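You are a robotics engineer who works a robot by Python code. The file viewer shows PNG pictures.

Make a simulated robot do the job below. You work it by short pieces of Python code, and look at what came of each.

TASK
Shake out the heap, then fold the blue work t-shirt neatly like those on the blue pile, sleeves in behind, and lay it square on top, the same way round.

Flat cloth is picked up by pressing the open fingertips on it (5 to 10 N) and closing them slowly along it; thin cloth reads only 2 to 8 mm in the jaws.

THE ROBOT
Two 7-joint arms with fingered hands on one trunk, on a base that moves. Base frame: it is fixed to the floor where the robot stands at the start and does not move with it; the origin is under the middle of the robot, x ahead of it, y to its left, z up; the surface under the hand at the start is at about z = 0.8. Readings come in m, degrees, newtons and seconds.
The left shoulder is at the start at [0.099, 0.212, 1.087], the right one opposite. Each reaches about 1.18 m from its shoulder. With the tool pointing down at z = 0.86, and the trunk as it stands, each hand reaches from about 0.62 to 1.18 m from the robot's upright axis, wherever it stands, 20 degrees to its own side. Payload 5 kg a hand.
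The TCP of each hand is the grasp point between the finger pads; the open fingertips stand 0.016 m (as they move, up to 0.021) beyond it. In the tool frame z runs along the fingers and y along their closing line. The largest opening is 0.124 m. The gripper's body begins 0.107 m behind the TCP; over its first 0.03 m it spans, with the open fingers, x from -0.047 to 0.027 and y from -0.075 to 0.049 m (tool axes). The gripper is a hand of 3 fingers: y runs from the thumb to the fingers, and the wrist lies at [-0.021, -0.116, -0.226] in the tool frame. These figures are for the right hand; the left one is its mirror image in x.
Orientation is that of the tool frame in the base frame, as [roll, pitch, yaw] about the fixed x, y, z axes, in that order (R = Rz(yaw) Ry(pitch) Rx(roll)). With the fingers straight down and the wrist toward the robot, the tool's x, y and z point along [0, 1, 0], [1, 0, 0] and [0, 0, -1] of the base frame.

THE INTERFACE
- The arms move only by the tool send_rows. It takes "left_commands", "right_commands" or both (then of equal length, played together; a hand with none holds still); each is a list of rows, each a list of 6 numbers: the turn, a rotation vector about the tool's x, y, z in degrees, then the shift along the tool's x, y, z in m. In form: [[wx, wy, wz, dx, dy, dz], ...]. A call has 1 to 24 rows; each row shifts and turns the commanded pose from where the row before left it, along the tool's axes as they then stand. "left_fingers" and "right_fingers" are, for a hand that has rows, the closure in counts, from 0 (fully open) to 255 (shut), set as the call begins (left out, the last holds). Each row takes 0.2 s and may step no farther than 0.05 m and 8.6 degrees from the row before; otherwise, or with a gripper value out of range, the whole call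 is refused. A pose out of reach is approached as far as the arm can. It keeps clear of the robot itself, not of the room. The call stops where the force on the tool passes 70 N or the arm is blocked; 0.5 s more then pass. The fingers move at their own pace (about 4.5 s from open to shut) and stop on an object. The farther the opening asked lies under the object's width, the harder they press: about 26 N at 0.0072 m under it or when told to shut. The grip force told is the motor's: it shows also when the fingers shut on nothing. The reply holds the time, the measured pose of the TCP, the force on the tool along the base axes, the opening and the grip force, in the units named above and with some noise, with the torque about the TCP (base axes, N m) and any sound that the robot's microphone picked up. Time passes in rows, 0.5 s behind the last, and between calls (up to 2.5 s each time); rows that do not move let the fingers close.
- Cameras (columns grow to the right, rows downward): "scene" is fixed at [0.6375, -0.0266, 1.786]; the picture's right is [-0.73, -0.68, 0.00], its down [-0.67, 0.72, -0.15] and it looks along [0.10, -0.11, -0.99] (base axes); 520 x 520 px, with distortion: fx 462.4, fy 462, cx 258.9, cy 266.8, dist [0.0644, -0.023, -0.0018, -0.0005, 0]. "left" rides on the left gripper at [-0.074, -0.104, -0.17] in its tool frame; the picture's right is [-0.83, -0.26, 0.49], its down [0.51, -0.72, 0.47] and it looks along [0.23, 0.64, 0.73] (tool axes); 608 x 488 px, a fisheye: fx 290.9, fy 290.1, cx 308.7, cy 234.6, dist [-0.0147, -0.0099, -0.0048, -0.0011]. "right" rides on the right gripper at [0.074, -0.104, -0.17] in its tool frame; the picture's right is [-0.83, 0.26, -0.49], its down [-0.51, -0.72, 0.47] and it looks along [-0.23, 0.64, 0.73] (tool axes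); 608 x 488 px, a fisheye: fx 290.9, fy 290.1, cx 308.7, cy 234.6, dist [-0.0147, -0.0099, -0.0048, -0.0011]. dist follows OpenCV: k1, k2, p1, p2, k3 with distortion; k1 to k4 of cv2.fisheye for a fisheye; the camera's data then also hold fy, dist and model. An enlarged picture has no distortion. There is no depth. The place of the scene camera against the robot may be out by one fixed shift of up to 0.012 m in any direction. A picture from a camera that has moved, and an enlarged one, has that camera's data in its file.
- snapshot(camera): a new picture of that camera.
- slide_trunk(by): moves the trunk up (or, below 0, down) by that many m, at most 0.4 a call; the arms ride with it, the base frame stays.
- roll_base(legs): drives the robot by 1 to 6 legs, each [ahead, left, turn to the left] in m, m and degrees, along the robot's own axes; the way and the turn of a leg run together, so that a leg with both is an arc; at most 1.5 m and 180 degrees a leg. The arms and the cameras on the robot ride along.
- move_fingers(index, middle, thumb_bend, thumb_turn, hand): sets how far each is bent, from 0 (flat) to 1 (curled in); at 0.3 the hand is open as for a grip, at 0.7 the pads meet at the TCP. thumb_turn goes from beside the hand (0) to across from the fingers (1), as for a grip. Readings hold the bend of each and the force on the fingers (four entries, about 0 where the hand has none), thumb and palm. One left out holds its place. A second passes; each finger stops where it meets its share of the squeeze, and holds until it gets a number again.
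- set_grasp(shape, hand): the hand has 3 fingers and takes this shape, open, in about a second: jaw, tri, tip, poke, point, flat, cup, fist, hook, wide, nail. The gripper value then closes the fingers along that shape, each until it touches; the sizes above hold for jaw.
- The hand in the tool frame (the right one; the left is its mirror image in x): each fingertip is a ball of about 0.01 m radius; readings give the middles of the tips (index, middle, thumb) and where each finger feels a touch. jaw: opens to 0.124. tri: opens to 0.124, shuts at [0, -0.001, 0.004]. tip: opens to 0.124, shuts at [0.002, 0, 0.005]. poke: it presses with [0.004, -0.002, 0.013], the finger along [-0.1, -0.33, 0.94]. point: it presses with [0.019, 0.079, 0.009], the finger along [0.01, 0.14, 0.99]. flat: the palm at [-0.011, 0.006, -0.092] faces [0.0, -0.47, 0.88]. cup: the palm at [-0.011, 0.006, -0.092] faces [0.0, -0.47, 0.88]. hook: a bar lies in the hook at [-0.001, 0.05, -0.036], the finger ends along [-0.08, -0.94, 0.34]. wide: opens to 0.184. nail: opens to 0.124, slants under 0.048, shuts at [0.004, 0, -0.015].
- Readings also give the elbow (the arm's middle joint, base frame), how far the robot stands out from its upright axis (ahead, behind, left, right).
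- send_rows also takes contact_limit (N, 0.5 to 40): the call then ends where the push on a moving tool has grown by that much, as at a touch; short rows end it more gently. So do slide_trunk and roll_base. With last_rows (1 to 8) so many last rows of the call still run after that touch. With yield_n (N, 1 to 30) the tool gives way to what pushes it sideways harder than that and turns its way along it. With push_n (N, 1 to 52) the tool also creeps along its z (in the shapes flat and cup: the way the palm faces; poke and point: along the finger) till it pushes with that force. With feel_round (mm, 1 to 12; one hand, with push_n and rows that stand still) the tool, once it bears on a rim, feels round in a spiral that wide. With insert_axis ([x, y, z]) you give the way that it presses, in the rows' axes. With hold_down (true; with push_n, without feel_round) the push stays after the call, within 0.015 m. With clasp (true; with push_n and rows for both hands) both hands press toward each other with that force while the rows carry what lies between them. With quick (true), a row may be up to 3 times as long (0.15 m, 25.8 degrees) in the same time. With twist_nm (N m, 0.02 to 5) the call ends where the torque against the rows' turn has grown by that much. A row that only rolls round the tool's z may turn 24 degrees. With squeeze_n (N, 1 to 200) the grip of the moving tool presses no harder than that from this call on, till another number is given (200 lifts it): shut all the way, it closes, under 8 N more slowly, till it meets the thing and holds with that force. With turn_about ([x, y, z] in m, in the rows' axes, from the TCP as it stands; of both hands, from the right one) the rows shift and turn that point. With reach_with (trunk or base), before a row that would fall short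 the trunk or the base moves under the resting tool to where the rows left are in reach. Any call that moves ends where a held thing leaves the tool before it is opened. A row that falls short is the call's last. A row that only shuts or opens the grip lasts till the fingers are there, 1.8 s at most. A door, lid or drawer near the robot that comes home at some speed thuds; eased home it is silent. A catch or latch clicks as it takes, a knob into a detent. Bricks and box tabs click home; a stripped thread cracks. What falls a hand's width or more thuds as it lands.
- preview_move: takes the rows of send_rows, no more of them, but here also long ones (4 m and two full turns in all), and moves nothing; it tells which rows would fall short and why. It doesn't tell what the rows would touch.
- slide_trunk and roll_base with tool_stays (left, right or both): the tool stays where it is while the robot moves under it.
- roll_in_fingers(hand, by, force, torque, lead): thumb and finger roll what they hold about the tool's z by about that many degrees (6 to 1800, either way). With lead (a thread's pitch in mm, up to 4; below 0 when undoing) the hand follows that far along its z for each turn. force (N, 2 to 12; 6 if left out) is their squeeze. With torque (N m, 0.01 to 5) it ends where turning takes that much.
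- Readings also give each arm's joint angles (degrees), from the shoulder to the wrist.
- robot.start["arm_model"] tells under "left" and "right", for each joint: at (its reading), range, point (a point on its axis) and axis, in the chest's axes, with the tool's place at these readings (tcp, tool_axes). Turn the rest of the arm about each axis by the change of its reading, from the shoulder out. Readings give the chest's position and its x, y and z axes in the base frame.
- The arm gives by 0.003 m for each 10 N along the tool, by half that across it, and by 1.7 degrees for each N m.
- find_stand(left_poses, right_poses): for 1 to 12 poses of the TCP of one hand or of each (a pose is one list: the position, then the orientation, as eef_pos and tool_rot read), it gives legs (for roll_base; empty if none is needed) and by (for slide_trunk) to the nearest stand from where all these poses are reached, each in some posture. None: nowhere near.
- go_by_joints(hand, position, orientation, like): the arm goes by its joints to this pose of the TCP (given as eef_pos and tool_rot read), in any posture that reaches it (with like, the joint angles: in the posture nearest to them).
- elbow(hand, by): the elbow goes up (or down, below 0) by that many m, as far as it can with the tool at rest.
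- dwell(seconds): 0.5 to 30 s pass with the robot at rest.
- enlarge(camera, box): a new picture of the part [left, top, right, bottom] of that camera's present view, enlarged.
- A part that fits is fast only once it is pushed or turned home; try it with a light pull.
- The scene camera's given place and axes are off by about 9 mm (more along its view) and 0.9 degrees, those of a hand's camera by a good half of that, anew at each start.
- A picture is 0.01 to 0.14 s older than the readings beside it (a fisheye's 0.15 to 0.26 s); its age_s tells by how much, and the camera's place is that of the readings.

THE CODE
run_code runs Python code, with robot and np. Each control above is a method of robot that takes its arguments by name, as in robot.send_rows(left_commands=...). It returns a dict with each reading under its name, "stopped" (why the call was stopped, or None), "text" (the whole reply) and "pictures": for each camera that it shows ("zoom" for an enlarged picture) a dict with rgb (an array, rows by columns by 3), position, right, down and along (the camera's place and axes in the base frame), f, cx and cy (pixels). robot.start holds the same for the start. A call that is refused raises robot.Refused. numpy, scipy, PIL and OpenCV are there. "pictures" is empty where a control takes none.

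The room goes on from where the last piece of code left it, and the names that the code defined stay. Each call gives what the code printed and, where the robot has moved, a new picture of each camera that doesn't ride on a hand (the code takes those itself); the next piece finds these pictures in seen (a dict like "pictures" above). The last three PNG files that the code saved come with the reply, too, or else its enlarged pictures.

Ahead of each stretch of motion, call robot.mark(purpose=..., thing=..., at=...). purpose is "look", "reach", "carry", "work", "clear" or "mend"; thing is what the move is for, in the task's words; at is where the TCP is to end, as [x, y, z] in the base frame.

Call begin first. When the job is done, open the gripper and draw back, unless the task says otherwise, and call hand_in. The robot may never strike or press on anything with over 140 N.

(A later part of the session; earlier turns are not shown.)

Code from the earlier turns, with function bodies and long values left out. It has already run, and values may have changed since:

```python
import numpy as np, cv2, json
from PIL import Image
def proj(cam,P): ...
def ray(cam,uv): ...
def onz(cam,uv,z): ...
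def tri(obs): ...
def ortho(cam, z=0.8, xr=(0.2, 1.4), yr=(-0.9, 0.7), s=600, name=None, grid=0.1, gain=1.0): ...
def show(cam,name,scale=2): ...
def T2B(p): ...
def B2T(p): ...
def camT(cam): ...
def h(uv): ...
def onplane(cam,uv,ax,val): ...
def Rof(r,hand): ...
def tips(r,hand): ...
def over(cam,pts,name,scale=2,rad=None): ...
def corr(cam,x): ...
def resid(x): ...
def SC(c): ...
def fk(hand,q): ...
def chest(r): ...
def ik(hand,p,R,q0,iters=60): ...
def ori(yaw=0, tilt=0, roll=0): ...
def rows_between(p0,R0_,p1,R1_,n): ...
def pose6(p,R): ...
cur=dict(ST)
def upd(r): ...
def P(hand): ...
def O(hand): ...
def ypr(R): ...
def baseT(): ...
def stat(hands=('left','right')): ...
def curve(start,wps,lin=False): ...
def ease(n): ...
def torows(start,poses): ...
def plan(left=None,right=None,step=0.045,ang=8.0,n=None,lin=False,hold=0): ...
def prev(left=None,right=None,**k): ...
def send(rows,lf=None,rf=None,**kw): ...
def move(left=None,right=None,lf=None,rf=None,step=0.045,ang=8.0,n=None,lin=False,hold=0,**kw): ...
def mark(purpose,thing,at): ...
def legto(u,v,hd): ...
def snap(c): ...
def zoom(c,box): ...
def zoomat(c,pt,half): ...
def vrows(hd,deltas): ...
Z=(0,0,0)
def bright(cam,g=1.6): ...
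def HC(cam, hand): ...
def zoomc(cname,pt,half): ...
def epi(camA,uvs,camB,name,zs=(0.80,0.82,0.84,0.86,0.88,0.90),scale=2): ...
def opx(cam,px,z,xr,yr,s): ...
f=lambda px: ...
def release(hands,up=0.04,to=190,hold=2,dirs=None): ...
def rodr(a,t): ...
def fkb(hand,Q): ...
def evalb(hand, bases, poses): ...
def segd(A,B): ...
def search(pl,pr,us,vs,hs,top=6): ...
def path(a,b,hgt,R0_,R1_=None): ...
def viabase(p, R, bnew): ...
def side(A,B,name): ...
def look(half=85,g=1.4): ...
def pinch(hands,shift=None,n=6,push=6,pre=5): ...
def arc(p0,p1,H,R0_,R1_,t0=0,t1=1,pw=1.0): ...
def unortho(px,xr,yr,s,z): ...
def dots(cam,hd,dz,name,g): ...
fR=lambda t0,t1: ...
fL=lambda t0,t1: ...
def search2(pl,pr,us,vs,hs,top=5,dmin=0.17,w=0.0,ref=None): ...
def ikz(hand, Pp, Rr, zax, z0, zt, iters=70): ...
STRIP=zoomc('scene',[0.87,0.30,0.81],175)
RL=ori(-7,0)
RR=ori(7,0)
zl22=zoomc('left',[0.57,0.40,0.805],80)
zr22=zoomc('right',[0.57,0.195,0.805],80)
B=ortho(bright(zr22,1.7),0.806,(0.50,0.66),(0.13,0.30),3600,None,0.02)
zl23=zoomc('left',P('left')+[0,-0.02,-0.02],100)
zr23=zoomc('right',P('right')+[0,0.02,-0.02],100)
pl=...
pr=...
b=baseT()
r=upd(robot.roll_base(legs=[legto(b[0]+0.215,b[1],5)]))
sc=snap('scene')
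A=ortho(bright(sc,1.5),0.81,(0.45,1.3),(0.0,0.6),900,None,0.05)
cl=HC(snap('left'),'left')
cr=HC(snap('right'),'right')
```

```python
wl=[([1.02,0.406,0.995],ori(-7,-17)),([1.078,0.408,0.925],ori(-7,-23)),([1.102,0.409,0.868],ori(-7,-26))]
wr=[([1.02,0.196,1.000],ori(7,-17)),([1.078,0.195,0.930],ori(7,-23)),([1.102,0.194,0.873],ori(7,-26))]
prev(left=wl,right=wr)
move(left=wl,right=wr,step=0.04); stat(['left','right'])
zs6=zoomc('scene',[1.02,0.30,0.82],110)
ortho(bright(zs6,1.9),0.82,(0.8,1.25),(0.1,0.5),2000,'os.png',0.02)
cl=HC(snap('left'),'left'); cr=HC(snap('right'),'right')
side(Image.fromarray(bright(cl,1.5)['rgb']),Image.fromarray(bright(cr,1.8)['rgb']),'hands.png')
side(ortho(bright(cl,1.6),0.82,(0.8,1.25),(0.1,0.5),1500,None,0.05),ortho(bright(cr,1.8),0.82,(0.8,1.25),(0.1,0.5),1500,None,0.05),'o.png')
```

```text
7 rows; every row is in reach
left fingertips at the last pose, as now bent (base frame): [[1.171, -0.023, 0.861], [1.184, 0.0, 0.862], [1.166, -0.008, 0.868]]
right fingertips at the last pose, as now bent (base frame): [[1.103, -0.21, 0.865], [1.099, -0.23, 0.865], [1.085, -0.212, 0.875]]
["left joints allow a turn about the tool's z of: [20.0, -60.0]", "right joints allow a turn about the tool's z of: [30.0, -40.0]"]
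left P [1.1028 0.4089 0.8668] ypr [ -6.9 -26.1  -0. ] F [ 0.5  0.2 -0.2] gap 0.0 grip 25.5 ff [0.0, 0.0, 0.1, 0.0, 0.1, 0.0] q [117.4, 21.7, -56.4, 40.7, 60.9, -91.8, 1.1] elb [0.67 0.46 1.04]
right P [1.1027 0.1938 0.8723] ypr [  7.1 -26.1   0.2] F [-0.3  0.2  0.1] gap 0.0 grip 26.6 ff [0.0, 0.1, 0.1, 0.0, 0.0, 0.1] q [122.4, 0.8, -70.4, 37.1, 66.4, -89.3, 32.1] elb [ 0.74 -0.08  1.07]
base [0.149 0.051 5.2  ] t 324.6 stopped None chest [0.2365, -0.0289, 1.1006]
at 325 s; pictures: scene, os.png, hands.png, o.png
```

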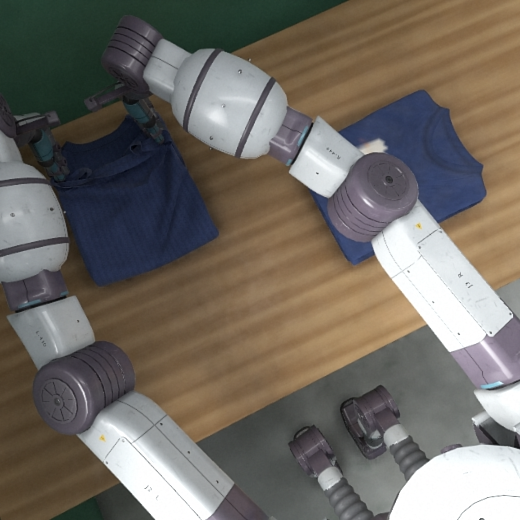

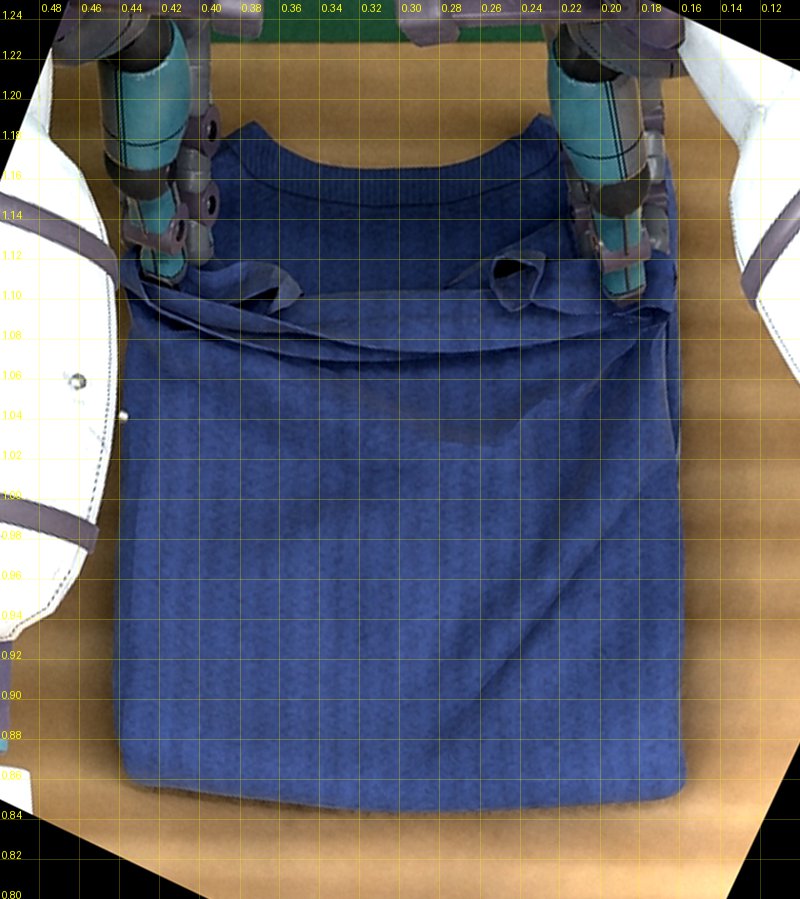

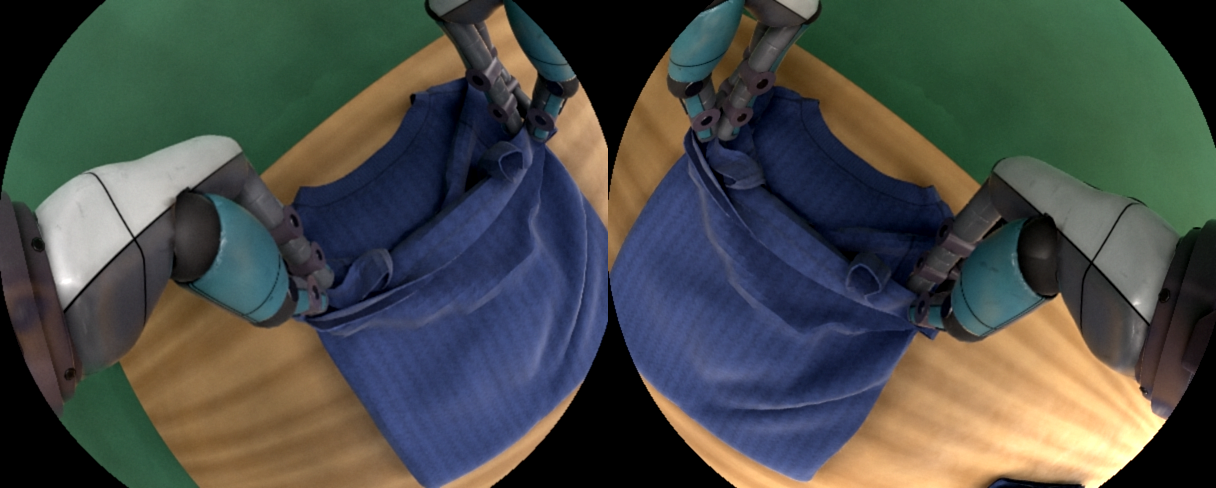

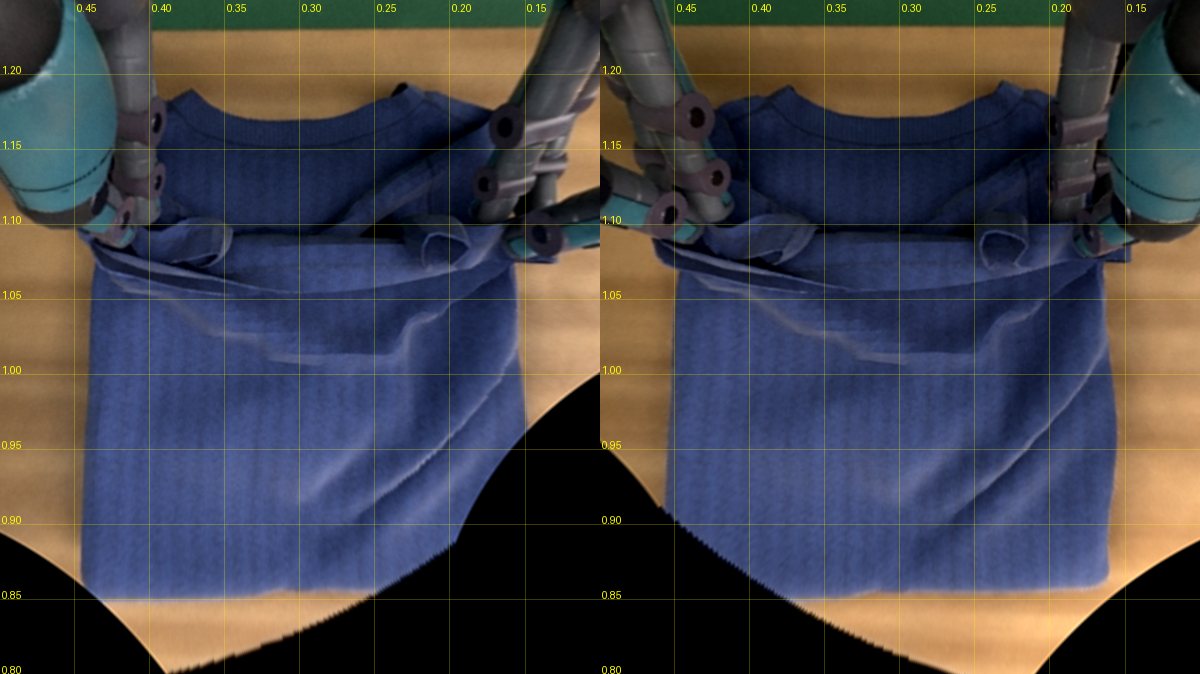

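```python
move(left=[([1.113,0.409,0.856],ori(-7,-25))],right=[([1.113,0.195,0.861],ori(7,-25))],step=0.012)
mark('clear','bottom half of the t-shirt',[1.17,0.30,0.885])
wl=[([1.118,0.408,0.853],ori(-8,-16)),([1.135,0.406,0.850],ori(-10,-5)),([1.160,0.405,0.849],ori(-12,3)),([1.175,0.405,0.855],ori(-14,4)),([1.172,0.407,0.885],ori(-16,2))]
wr=[([1.118,0.196,0.858],ori(6,-16)),([1.135,0.197,0.855],ori(5,-5)),([1.160,0.198,0.854],ori(4,3)),([1.175,0.198,0.860],ori(3,4)),([1.172,0.196,0.890],ori(2,2))]
rows,_=plan(wl,wr,0.02,8.0)
rows={k:[[0.]*6]*2+v for k,v in rows.items()}
send(rows,lf=200,rf=200); stat(['left','right'])
zs6=zoomc('scene',[1.02,0.30,0.82],110)
ortho(bright(zs6,1.9),0.82,(0.8,1.25),(0.1,0.5),2000,'os.png',0.02)
cl=HC(snap('left'),'left'); cr=HC(snap('right'),'right')
zl24=zoomc('left',[1.13,0.37,0.82],115); zr24=zoomc('right',[1.13,0.23,0.82],115)
show(bright(zl24,1.7),'zl.png',2); show(bright(zr24,2.0),'zr.png',2)
```

```text
["left joints allow a turn about the tool's z of: [20.0, -60.0]", "right joints allow a turn about the tool's z of: [30.0, -40.0]"]
["left joints allow a turn about the tool's z of: [40.0, -90.0]", "right joints allow a turn about the tool's z of: [50.0, -70.0]"]
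left P [1.1729 0.4074 0.8863] ypr [-16.1   2.2   0.2] F [ 0.2 -0.2 -0.4] gap 0.0277 grip 0.1 ff [0.0, 0.0, 0.0, 0.0, 0.0, 0.0] q [110.7, 28.3, -49.5, 53.8, 62.0, -67.9, -5.7] elb [0.63 0.51 1.  ]
right P [1.1719 0.1964 0.8893] ypr [ 2.2  2.  -0.1] F [-0.5  0.1  0.1] gap 0.0261 grip 0.1 ff [0.0, 0.1, 0.0, 0.1, 0.0, 0.1] q [121.2, 8.8, -76.4, 55.7, 48.9, -72.3, 51.3] elb [ 0.74 -0.15  1.06]
base [0.149 0.051 5.2  ] t 330.5 stopped None chest [0.2363, -0.029, 1.1007]
at 331 s; pictures: scene, os.png, zl.png, zr.png
```

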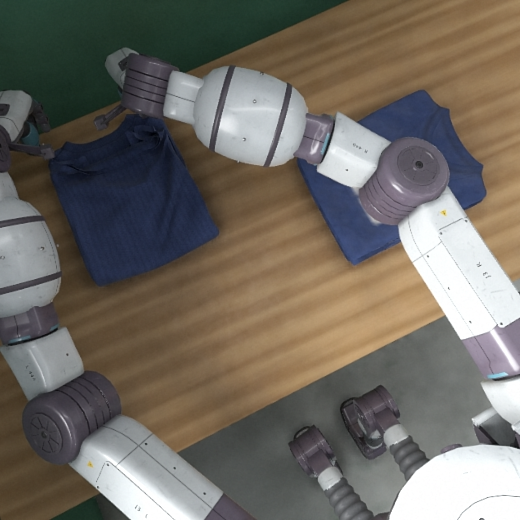

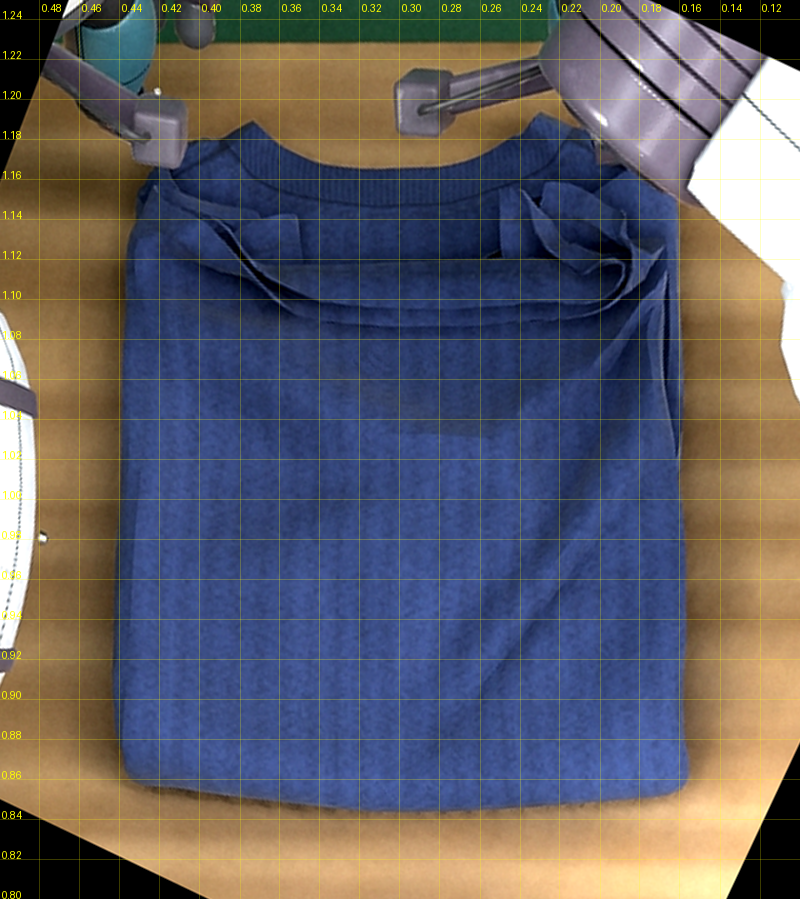

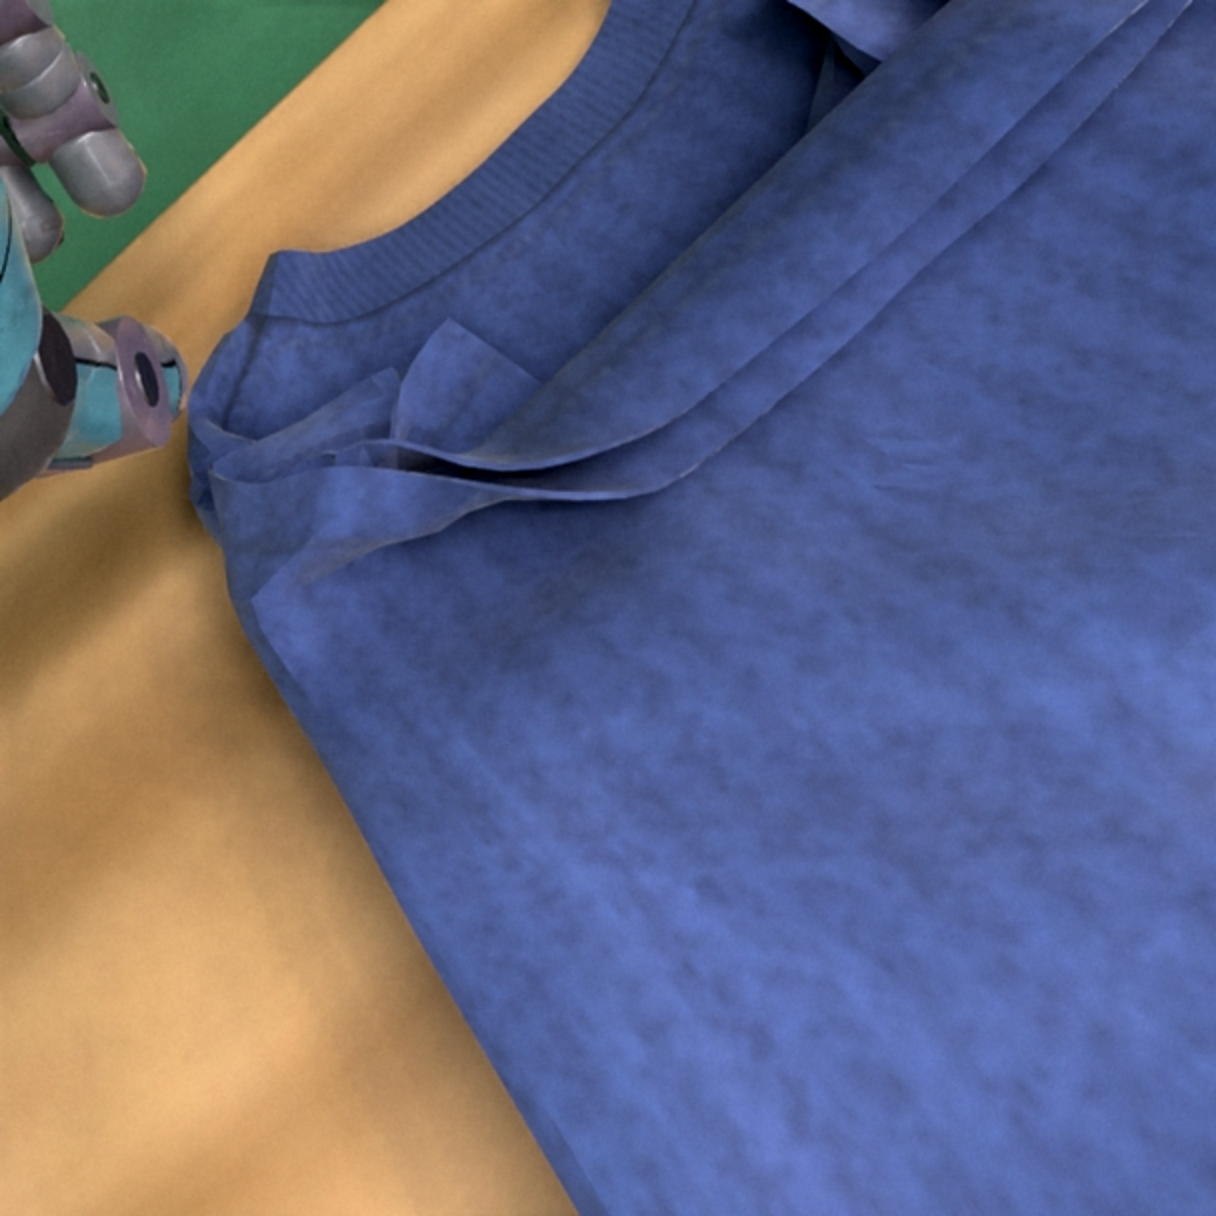

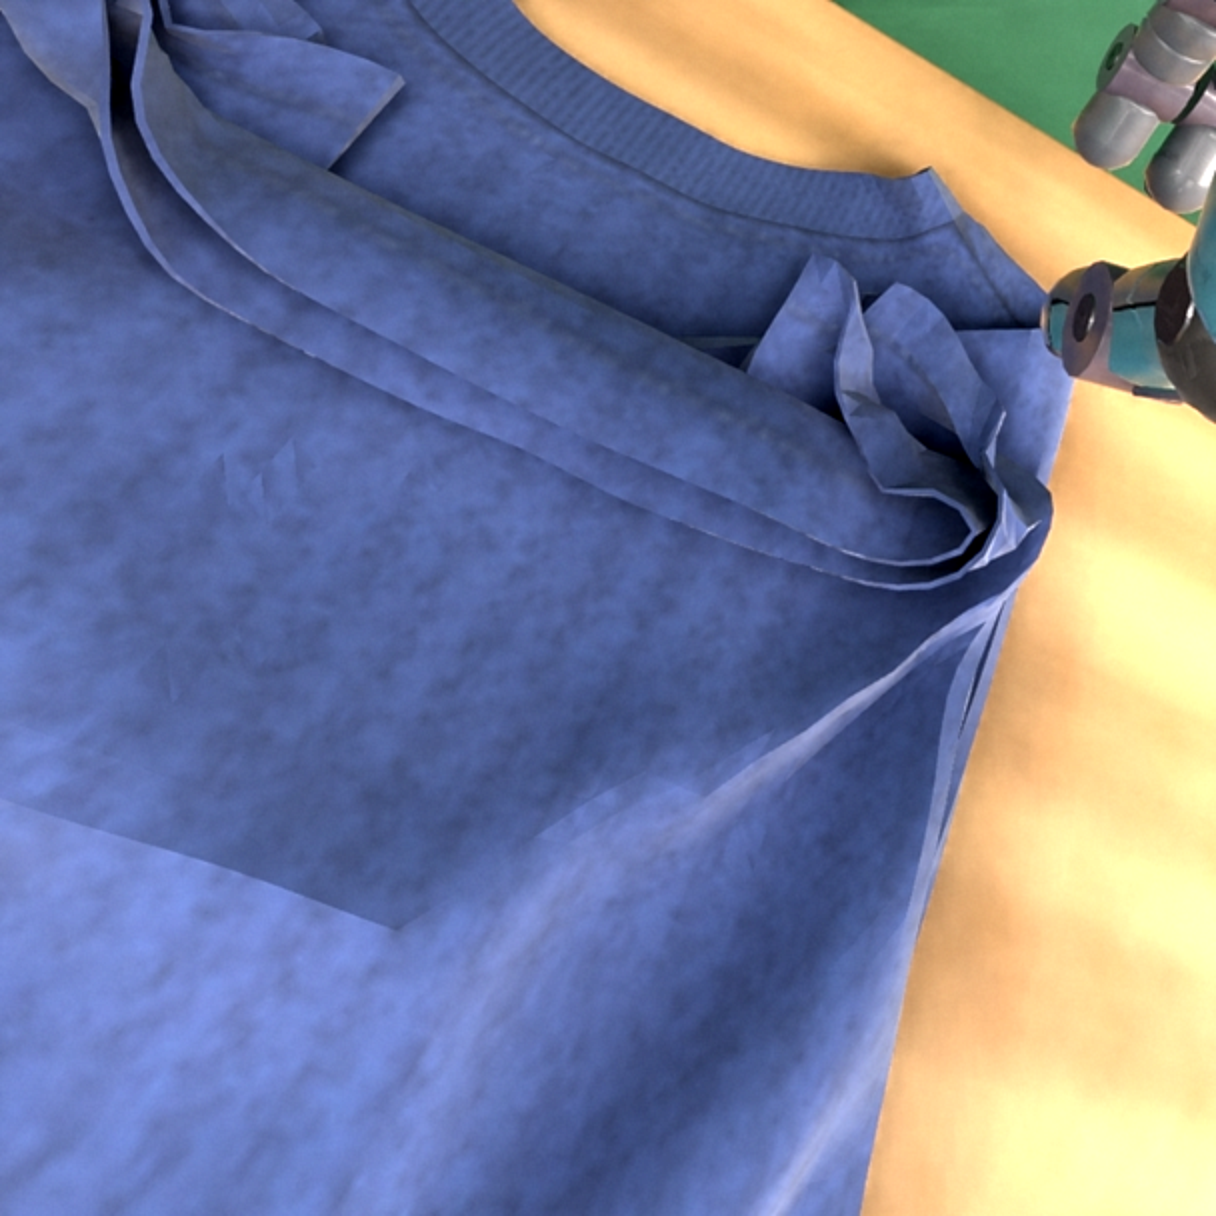

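```python
def so(px): return proj(zs6,unortho(px,(0.8,1.25),(0.1,0.5),2000,0.82))
print('flap corner',tri([(zl24,h((450,320))),(zr24,h((402,80))),(zs6,so((298,214)))]))
print('r tip',tri([(zr24,h((820,258))),(zs6,so((522,188)))]))
print('r bend',tri([(zr24,h((980,530))),(zs6,so((626,272)))]))
print('r corner',tri([(zr24,h((1050,495))),(zs6,so((668,240)))]))
print('crease',tri([(zr24,h((400,928))),(zs6,so((497,443)))]))
print('l corner',tri([(zl24,h((215,475))),(zs6,so((155,188)))]))
# edges along v: intersect the hand ray with the scene's surface through the edge
def edge(cam,px,urow):
    best=None
    for z in np.arange(0.80,0.90,0.001):
        p=onz(cam,h(px),z); q=onz(zs6,proj(zs6,p),0.82); e=abs(q[0]-urow)
        if best is None or e<best[0]: best=(e,p)
    return best[1].round(3)
print('hem outer',edge(zr24,(450,425),1.087),edge(zr24,(750,545),1.090),edge(zl24,(900,275),1.087))
print('hem inner',edge(zr24,(450,375),1.096),edge(zl24,(900,235),1.096))
print('fold',edge(zr24,(550,285),1.119),edge(zl24,(700,240),1.118))
for z in (0.82,0.835,0.85):
    A=ortho(bright(zs6,1.9),z,(1.0,1.2),(0.15,0.45),1300,None,0); 
```

```text
flap corner (array([1.14223002, 0.35188094, 0.82252425]), array([0.0025, 0.0032, 0.0013]))
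r tip (array([1.17471414, 0.24221656, 0.78293753]), array([0.0023, 0.0023]))
r bend (array([1.10939794, 0.18561327, 0.83389923]), array([0.0028, 0.0028]))
r corner (array([1.12750172, 0.16579615, 0.82635133]), array([0.0009, 0.0009]))
crease (array([1.02446426, 0.25275757, 0.8283118 ]), array([0.0018, 0.0018]))
l corner (array([1.13315919, 0.41251358, 0.86065644]), array([0.0004, 0.0004]))
hem outer [1.089 0.298 0.815] [1.092 0.229 0.815] [1.087 0.284 0.82 ]
hem inner [1.097 0.304 0.818] [1.089 0.282 0.833]
fold [1.123 0.3   0.812] [1.114 0.303 0.828]
at 331 s; pictures: none, as the robot has not moved
```

```python
mark('reach','shoulder corners of the folded t-shirt',[1.14,0.30,0.825])
RL=ori(-17,0); RR=ori(1,0)
wl=[([1.135,0.408,0.888],ori(-17,7)),([1.118,0.408,0.866],ori(-17,9)),([1.117,0.408,0.845],ori(-17,9)),([1.136,0.408,0.837],RL)]
wr=[([1.130,0.192,0.888],ori(1,7)),([1.114,0.191,0.868],ori(1,9)),([1.114,0.191,0.847],ori(1,9)),([1.140,0.191,0.840],RR)]
move(left=wl,right=wr,lf=163,rf=163,step=0.018); stat(['left','right'])
zl25=zoomc('left',[1.14,0.405,0.82],85); zr25=zoomc('right',[1.14,0.195,0.82],85)
dots(zl25,'left',-0.018,'zl.png',1.8); dots(zr25,'right',-0.016,'zr.png',2.1)
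zs6=zoomc('scene',[1.02,0.30,0.82],110)
ortho(bright(zs6,1.9),0.82,(0.8,1.25),(0.1,0.5),2000,'os.png',0.02)
```

```text
["left joints allow a turn about the tool's z of: [50.0, -100.0]", "right joints allow a turn about the tool's z of: [60.0, -80.0]"]
left P [1.1357 0.4083 0.8356] ypr [-17.    0.1   0. ] F [ 0.1 -0.1 -0.2] gap 0.0446 grip 0.0 ff [0.0, 0.0, 0.1, 0.1, 0.0, 0.0] q [105.4, 32.3, -50.0, 61.9, 62.2, -68.1, -2.9] elb [0.61 0.54 0.96]
right P [1.1399 0.1909 0.8407] ypr [ 0.9 -0.1 -0.1] F [-0.4  0.   0.4] gap 0.0426 grip 0.0 ff [0.0, 0.0, 0.0, 0.1, 0.1, 0.1] q [118.4, 11.8, -78.4, 62.7, 48.3, -74.0, 56.9] elb [ 0.74 -0.17  1.03]
base [0.149 0.051 5.2  ] t 333.7 stopped None chest [0.2364, -0.0289, 1.1001]
left [[1.164, 0.391, 0.83], [1.171, 0.413, 0.831], [1.103, 0.418, 0.832]]
right [[1.171, 0.201, 0.836], [1.173, 0.176, 0.836], [1.108, 0.19, 0.837]]
at 334 s; pictures: scene, zl.png, zr.png, os.png
```

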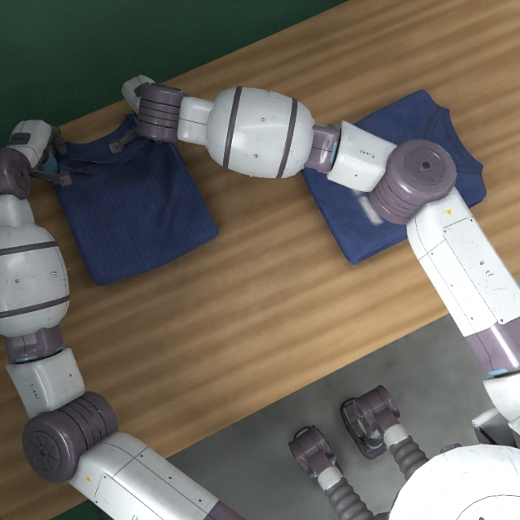

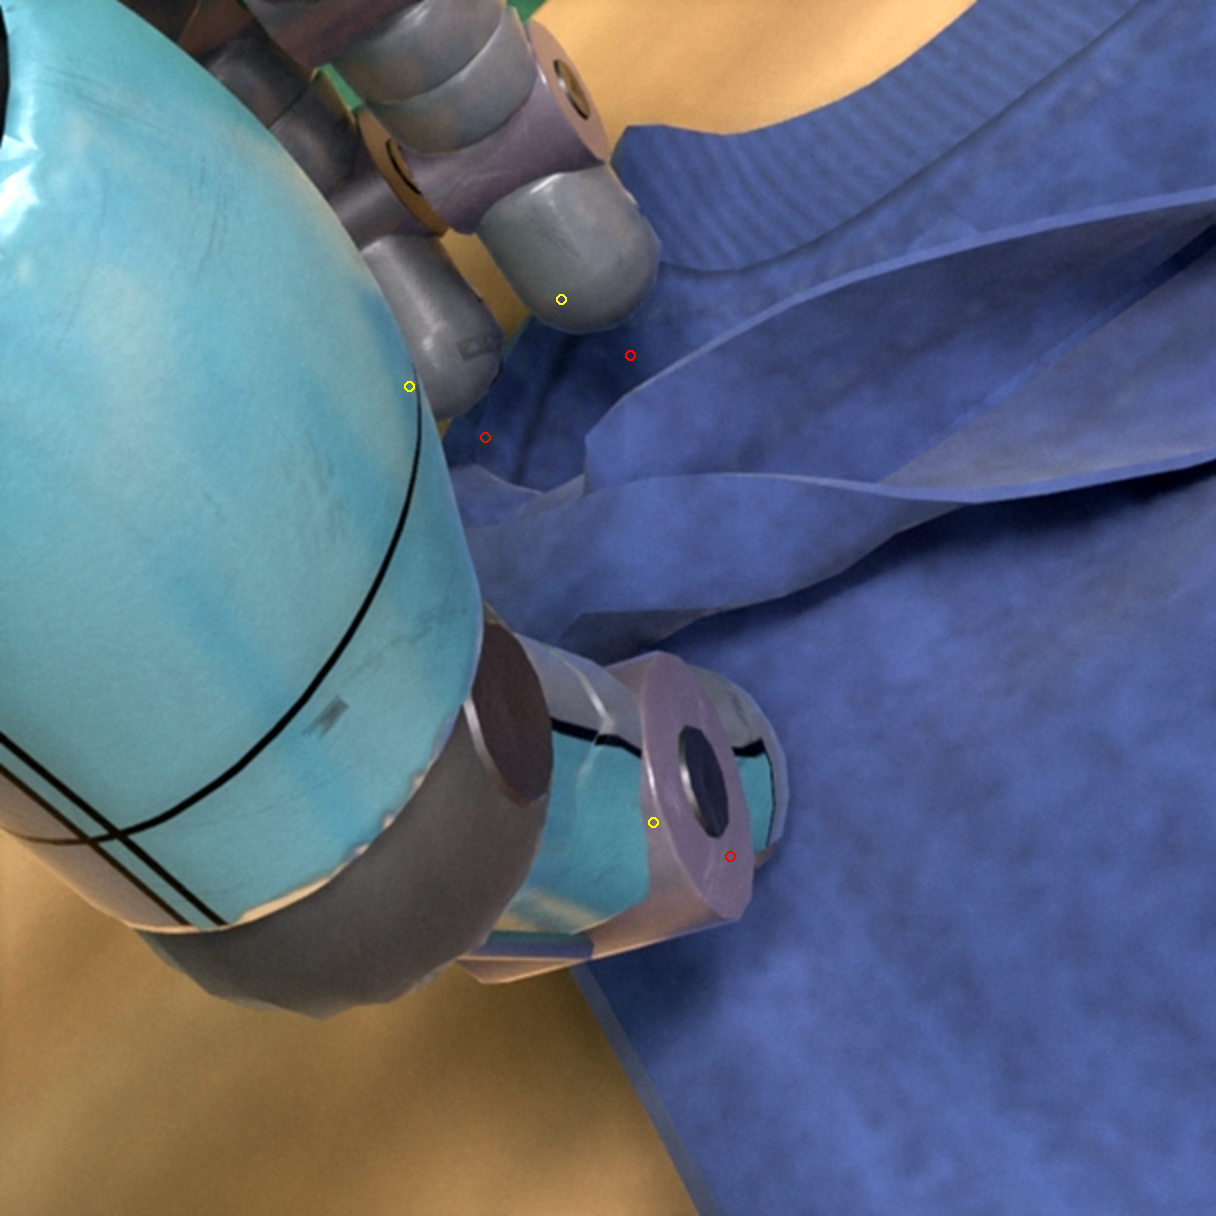

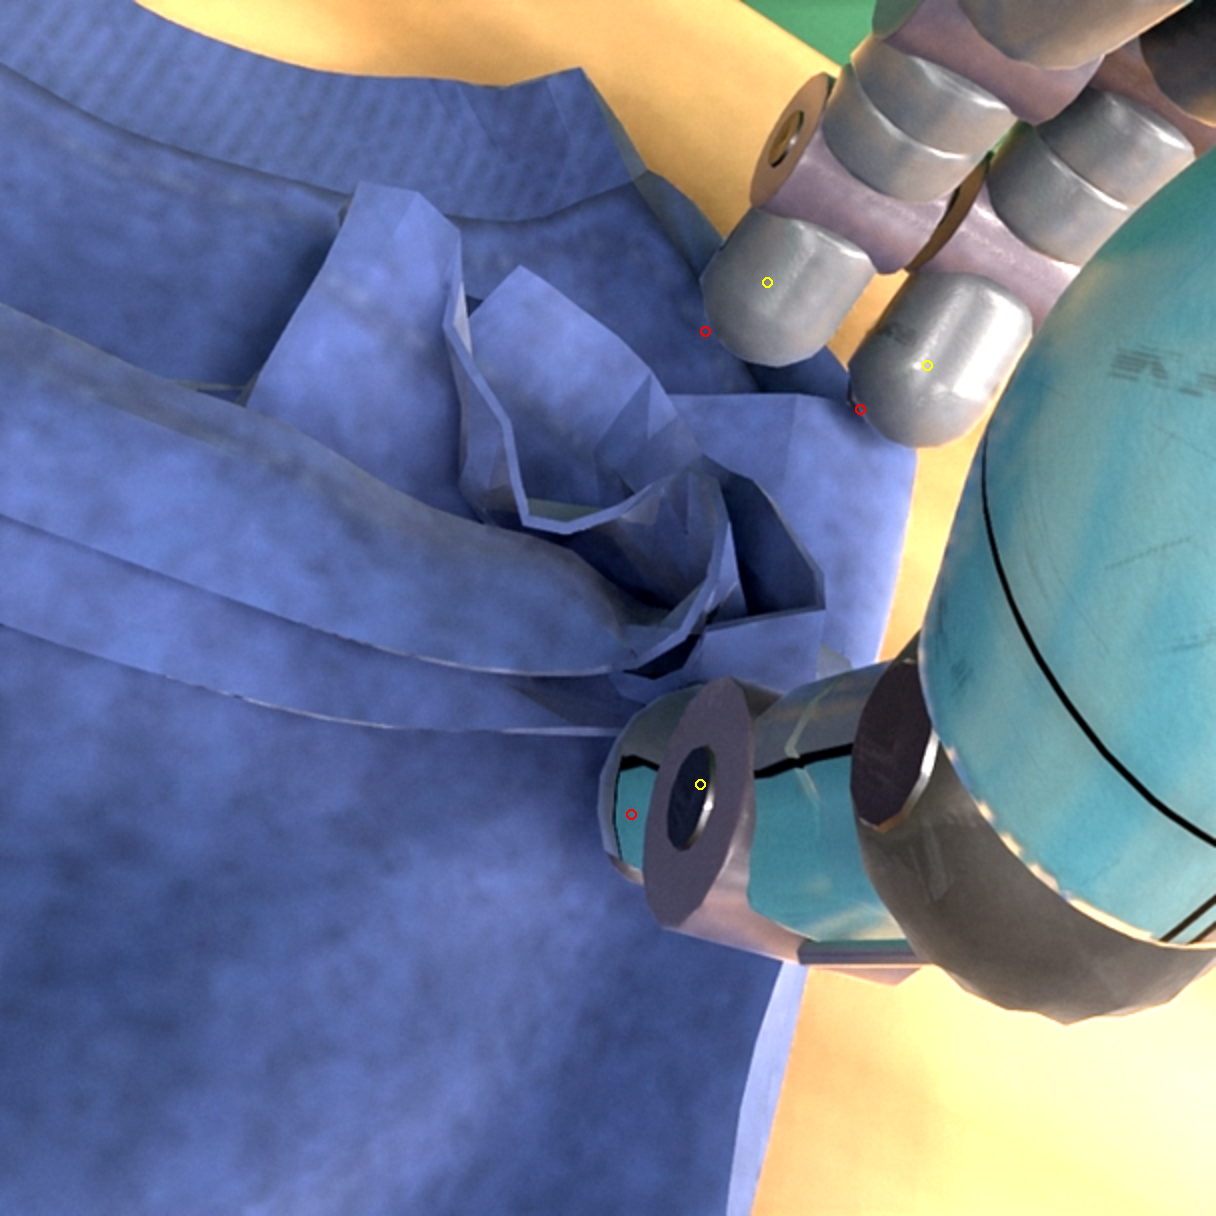

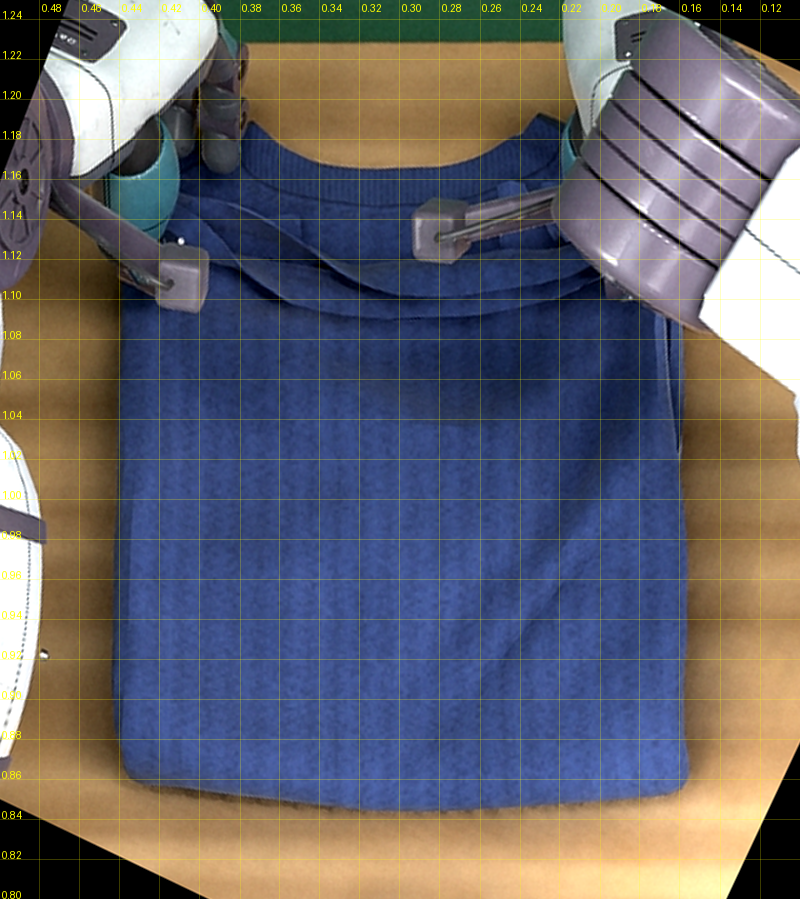

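```python
move(left=[([1.136,0.408,0.823],RL)],right=[([1.140,0.192,0.829],RR)],step=0.012)
send({'left':[[0.]*6]*5,'right':[[0.]*6]*5},push_n=7); stat(['left','right'])
send({hd:vrows(hd,[[-0.001,0,0]]*8+[Z,Z]) for hd in ('left','right')},lf=255,rf=255,push_n=7); stat(['left','right'])
pl0=P('left').copy(); pr0=P('right').copy()
mark('carry','folded t-shirt',[0.811,-0.36,0.89])
move(left=[(pl0+[-0.004,0.001,0.03],ori(-17,2)),([1.112,0.410,0.895],ori(-16,6))],right=[(pr0+[-0.004,-0.001,0.03],ori(1,2)),([1.115,0.191,0.90],ori(1,6))],step=0.025)
stat(['left','right'])
cl=HC(snap('left'),'left'); cr=HC(snap('right'),'right')
zl26=zoomc('left',P('left')+[0.0,-0.03,-0.02],110); zr26=zoomc('right',P('right')+[0,0.03,-0.02],110)
show(bright(zl26,1.8),'zl.png',2); show(bright(zr26,2.1),'zr.png',2)
side(Image.fromarray(bright(cl,1.5)['rgb']),Image.fromarray(bright(cr,1.8)['rgb']),'hands.png')
```

```text
["left joints allow a turn about the tool's z of: [50.0, -90.0]", "right joints allow a turn about the tool's z of: [60.0, -80.0]"]
["left joints allow a turn about the tool's z of: [50.0, -90.0]", "right joints allow a turn about the tool's z of: [60.0, -80.0]"]
left P [1.1353 0.4067 0.8211] ypr [-17.   -0.1   0. ] F [0.4 0.1 5.3] gap 0.0446 grip 0.1 ff [0.0, 0.1, 0.1, 0.1, 0.0, 0.0] q [104.5, 31.9, -50.1, 61.4, 61.8, -67.4, -3.2] elb [0.61 0.54 0.96]
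right P [1.1399 0.1918 0.8296] ypr [ 0.9 -0.3  0. ] F [ 0.3 -0.4  6.6] gap 0.0422 grip 0.0 ff [0.1, 0.0, 0.0, 0.1, 0.0, 0.0] q [117.6, 11.4, -78.4, 62.0, 47.9, -73.4, 56.8] elb [ 0.74 -0.17  1.02]
base [0.149 0.051 5.2  ] t 336.6 stopped None chest [0.2352, -0.029, 1.1001]
["left joints allow a turn about the tool's z of: [50.0, -90.0]", "right joints allow a turn about the tool's z of: [70.0, -90.0]"]
left P [1.1256 0.4078 0.8203] ypr [-17.1  -0.1   0.1] F [-1.  -0.1  6.2] gap 0.002 grip 25.2 ff [0.1, 0.0, 0.0, 0.0, 0.0, 0.0] q [103.6, 33.1, -49.8, 63.8, 61.6, -67.7, -2.2] elb [0.6  0.54 0.95]
right P [1.1309 0.1923 0.8291] ypr [ 0.9 -0.1  0. ] F [-0.4  1.   7.2] gap 0.0026 grip 26.1 ff [0.1, 0.0, 0.0, 0.0, 0.0, 0.0] q [117.3, 12.2, -78.3, 64.3, 47.3, -74.2, 58.0] elb [ 0.74 -0.18  1.02]
base [0.149 0.051 5.2  ] t 339.3 stopped None chest [0.2348, -0.0287, 1.1002]
["left joints allow a turn about the tool's z of: [70.0, -130.0]", "right joints allow a turn about the tool's z of: [90.0, -110.0]"]
left P [1.1136 0.4095 0.8907] ypr [-15.7   5.9  -0.3] F [-0.2 -0.8 -0.2] gap 0.0 grip 26.1 ff [0.1, 0.0, 0.0, 0.0, 0.0, 0.0] q [103.8, 37.0, -46.5, 72.6, 60.8, -68.2, 2.8] elb [0.58 0.57 0.96]
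right P [1.1158 0.1902 0.8959] ypr [ 0.9  6.2 -0.1] F [-0.6  0.3  0. ] gap 0.0 grip 26.4 ff [0.0, 0.0, 0.1, 0.1, 0.0, 0.0] q [120.5, 15.7, -78.2, 74.0, 43.9, -77.4, 62.9] elb [ 0.74 -0.2   1.05]
base [0.149 0.051 5.2  ] t 340.7 stopped None chest [0.2364, -0.0288, 1.0995]
at 341 s; pictures: scene, zl.png, zr.png, hands.png
```

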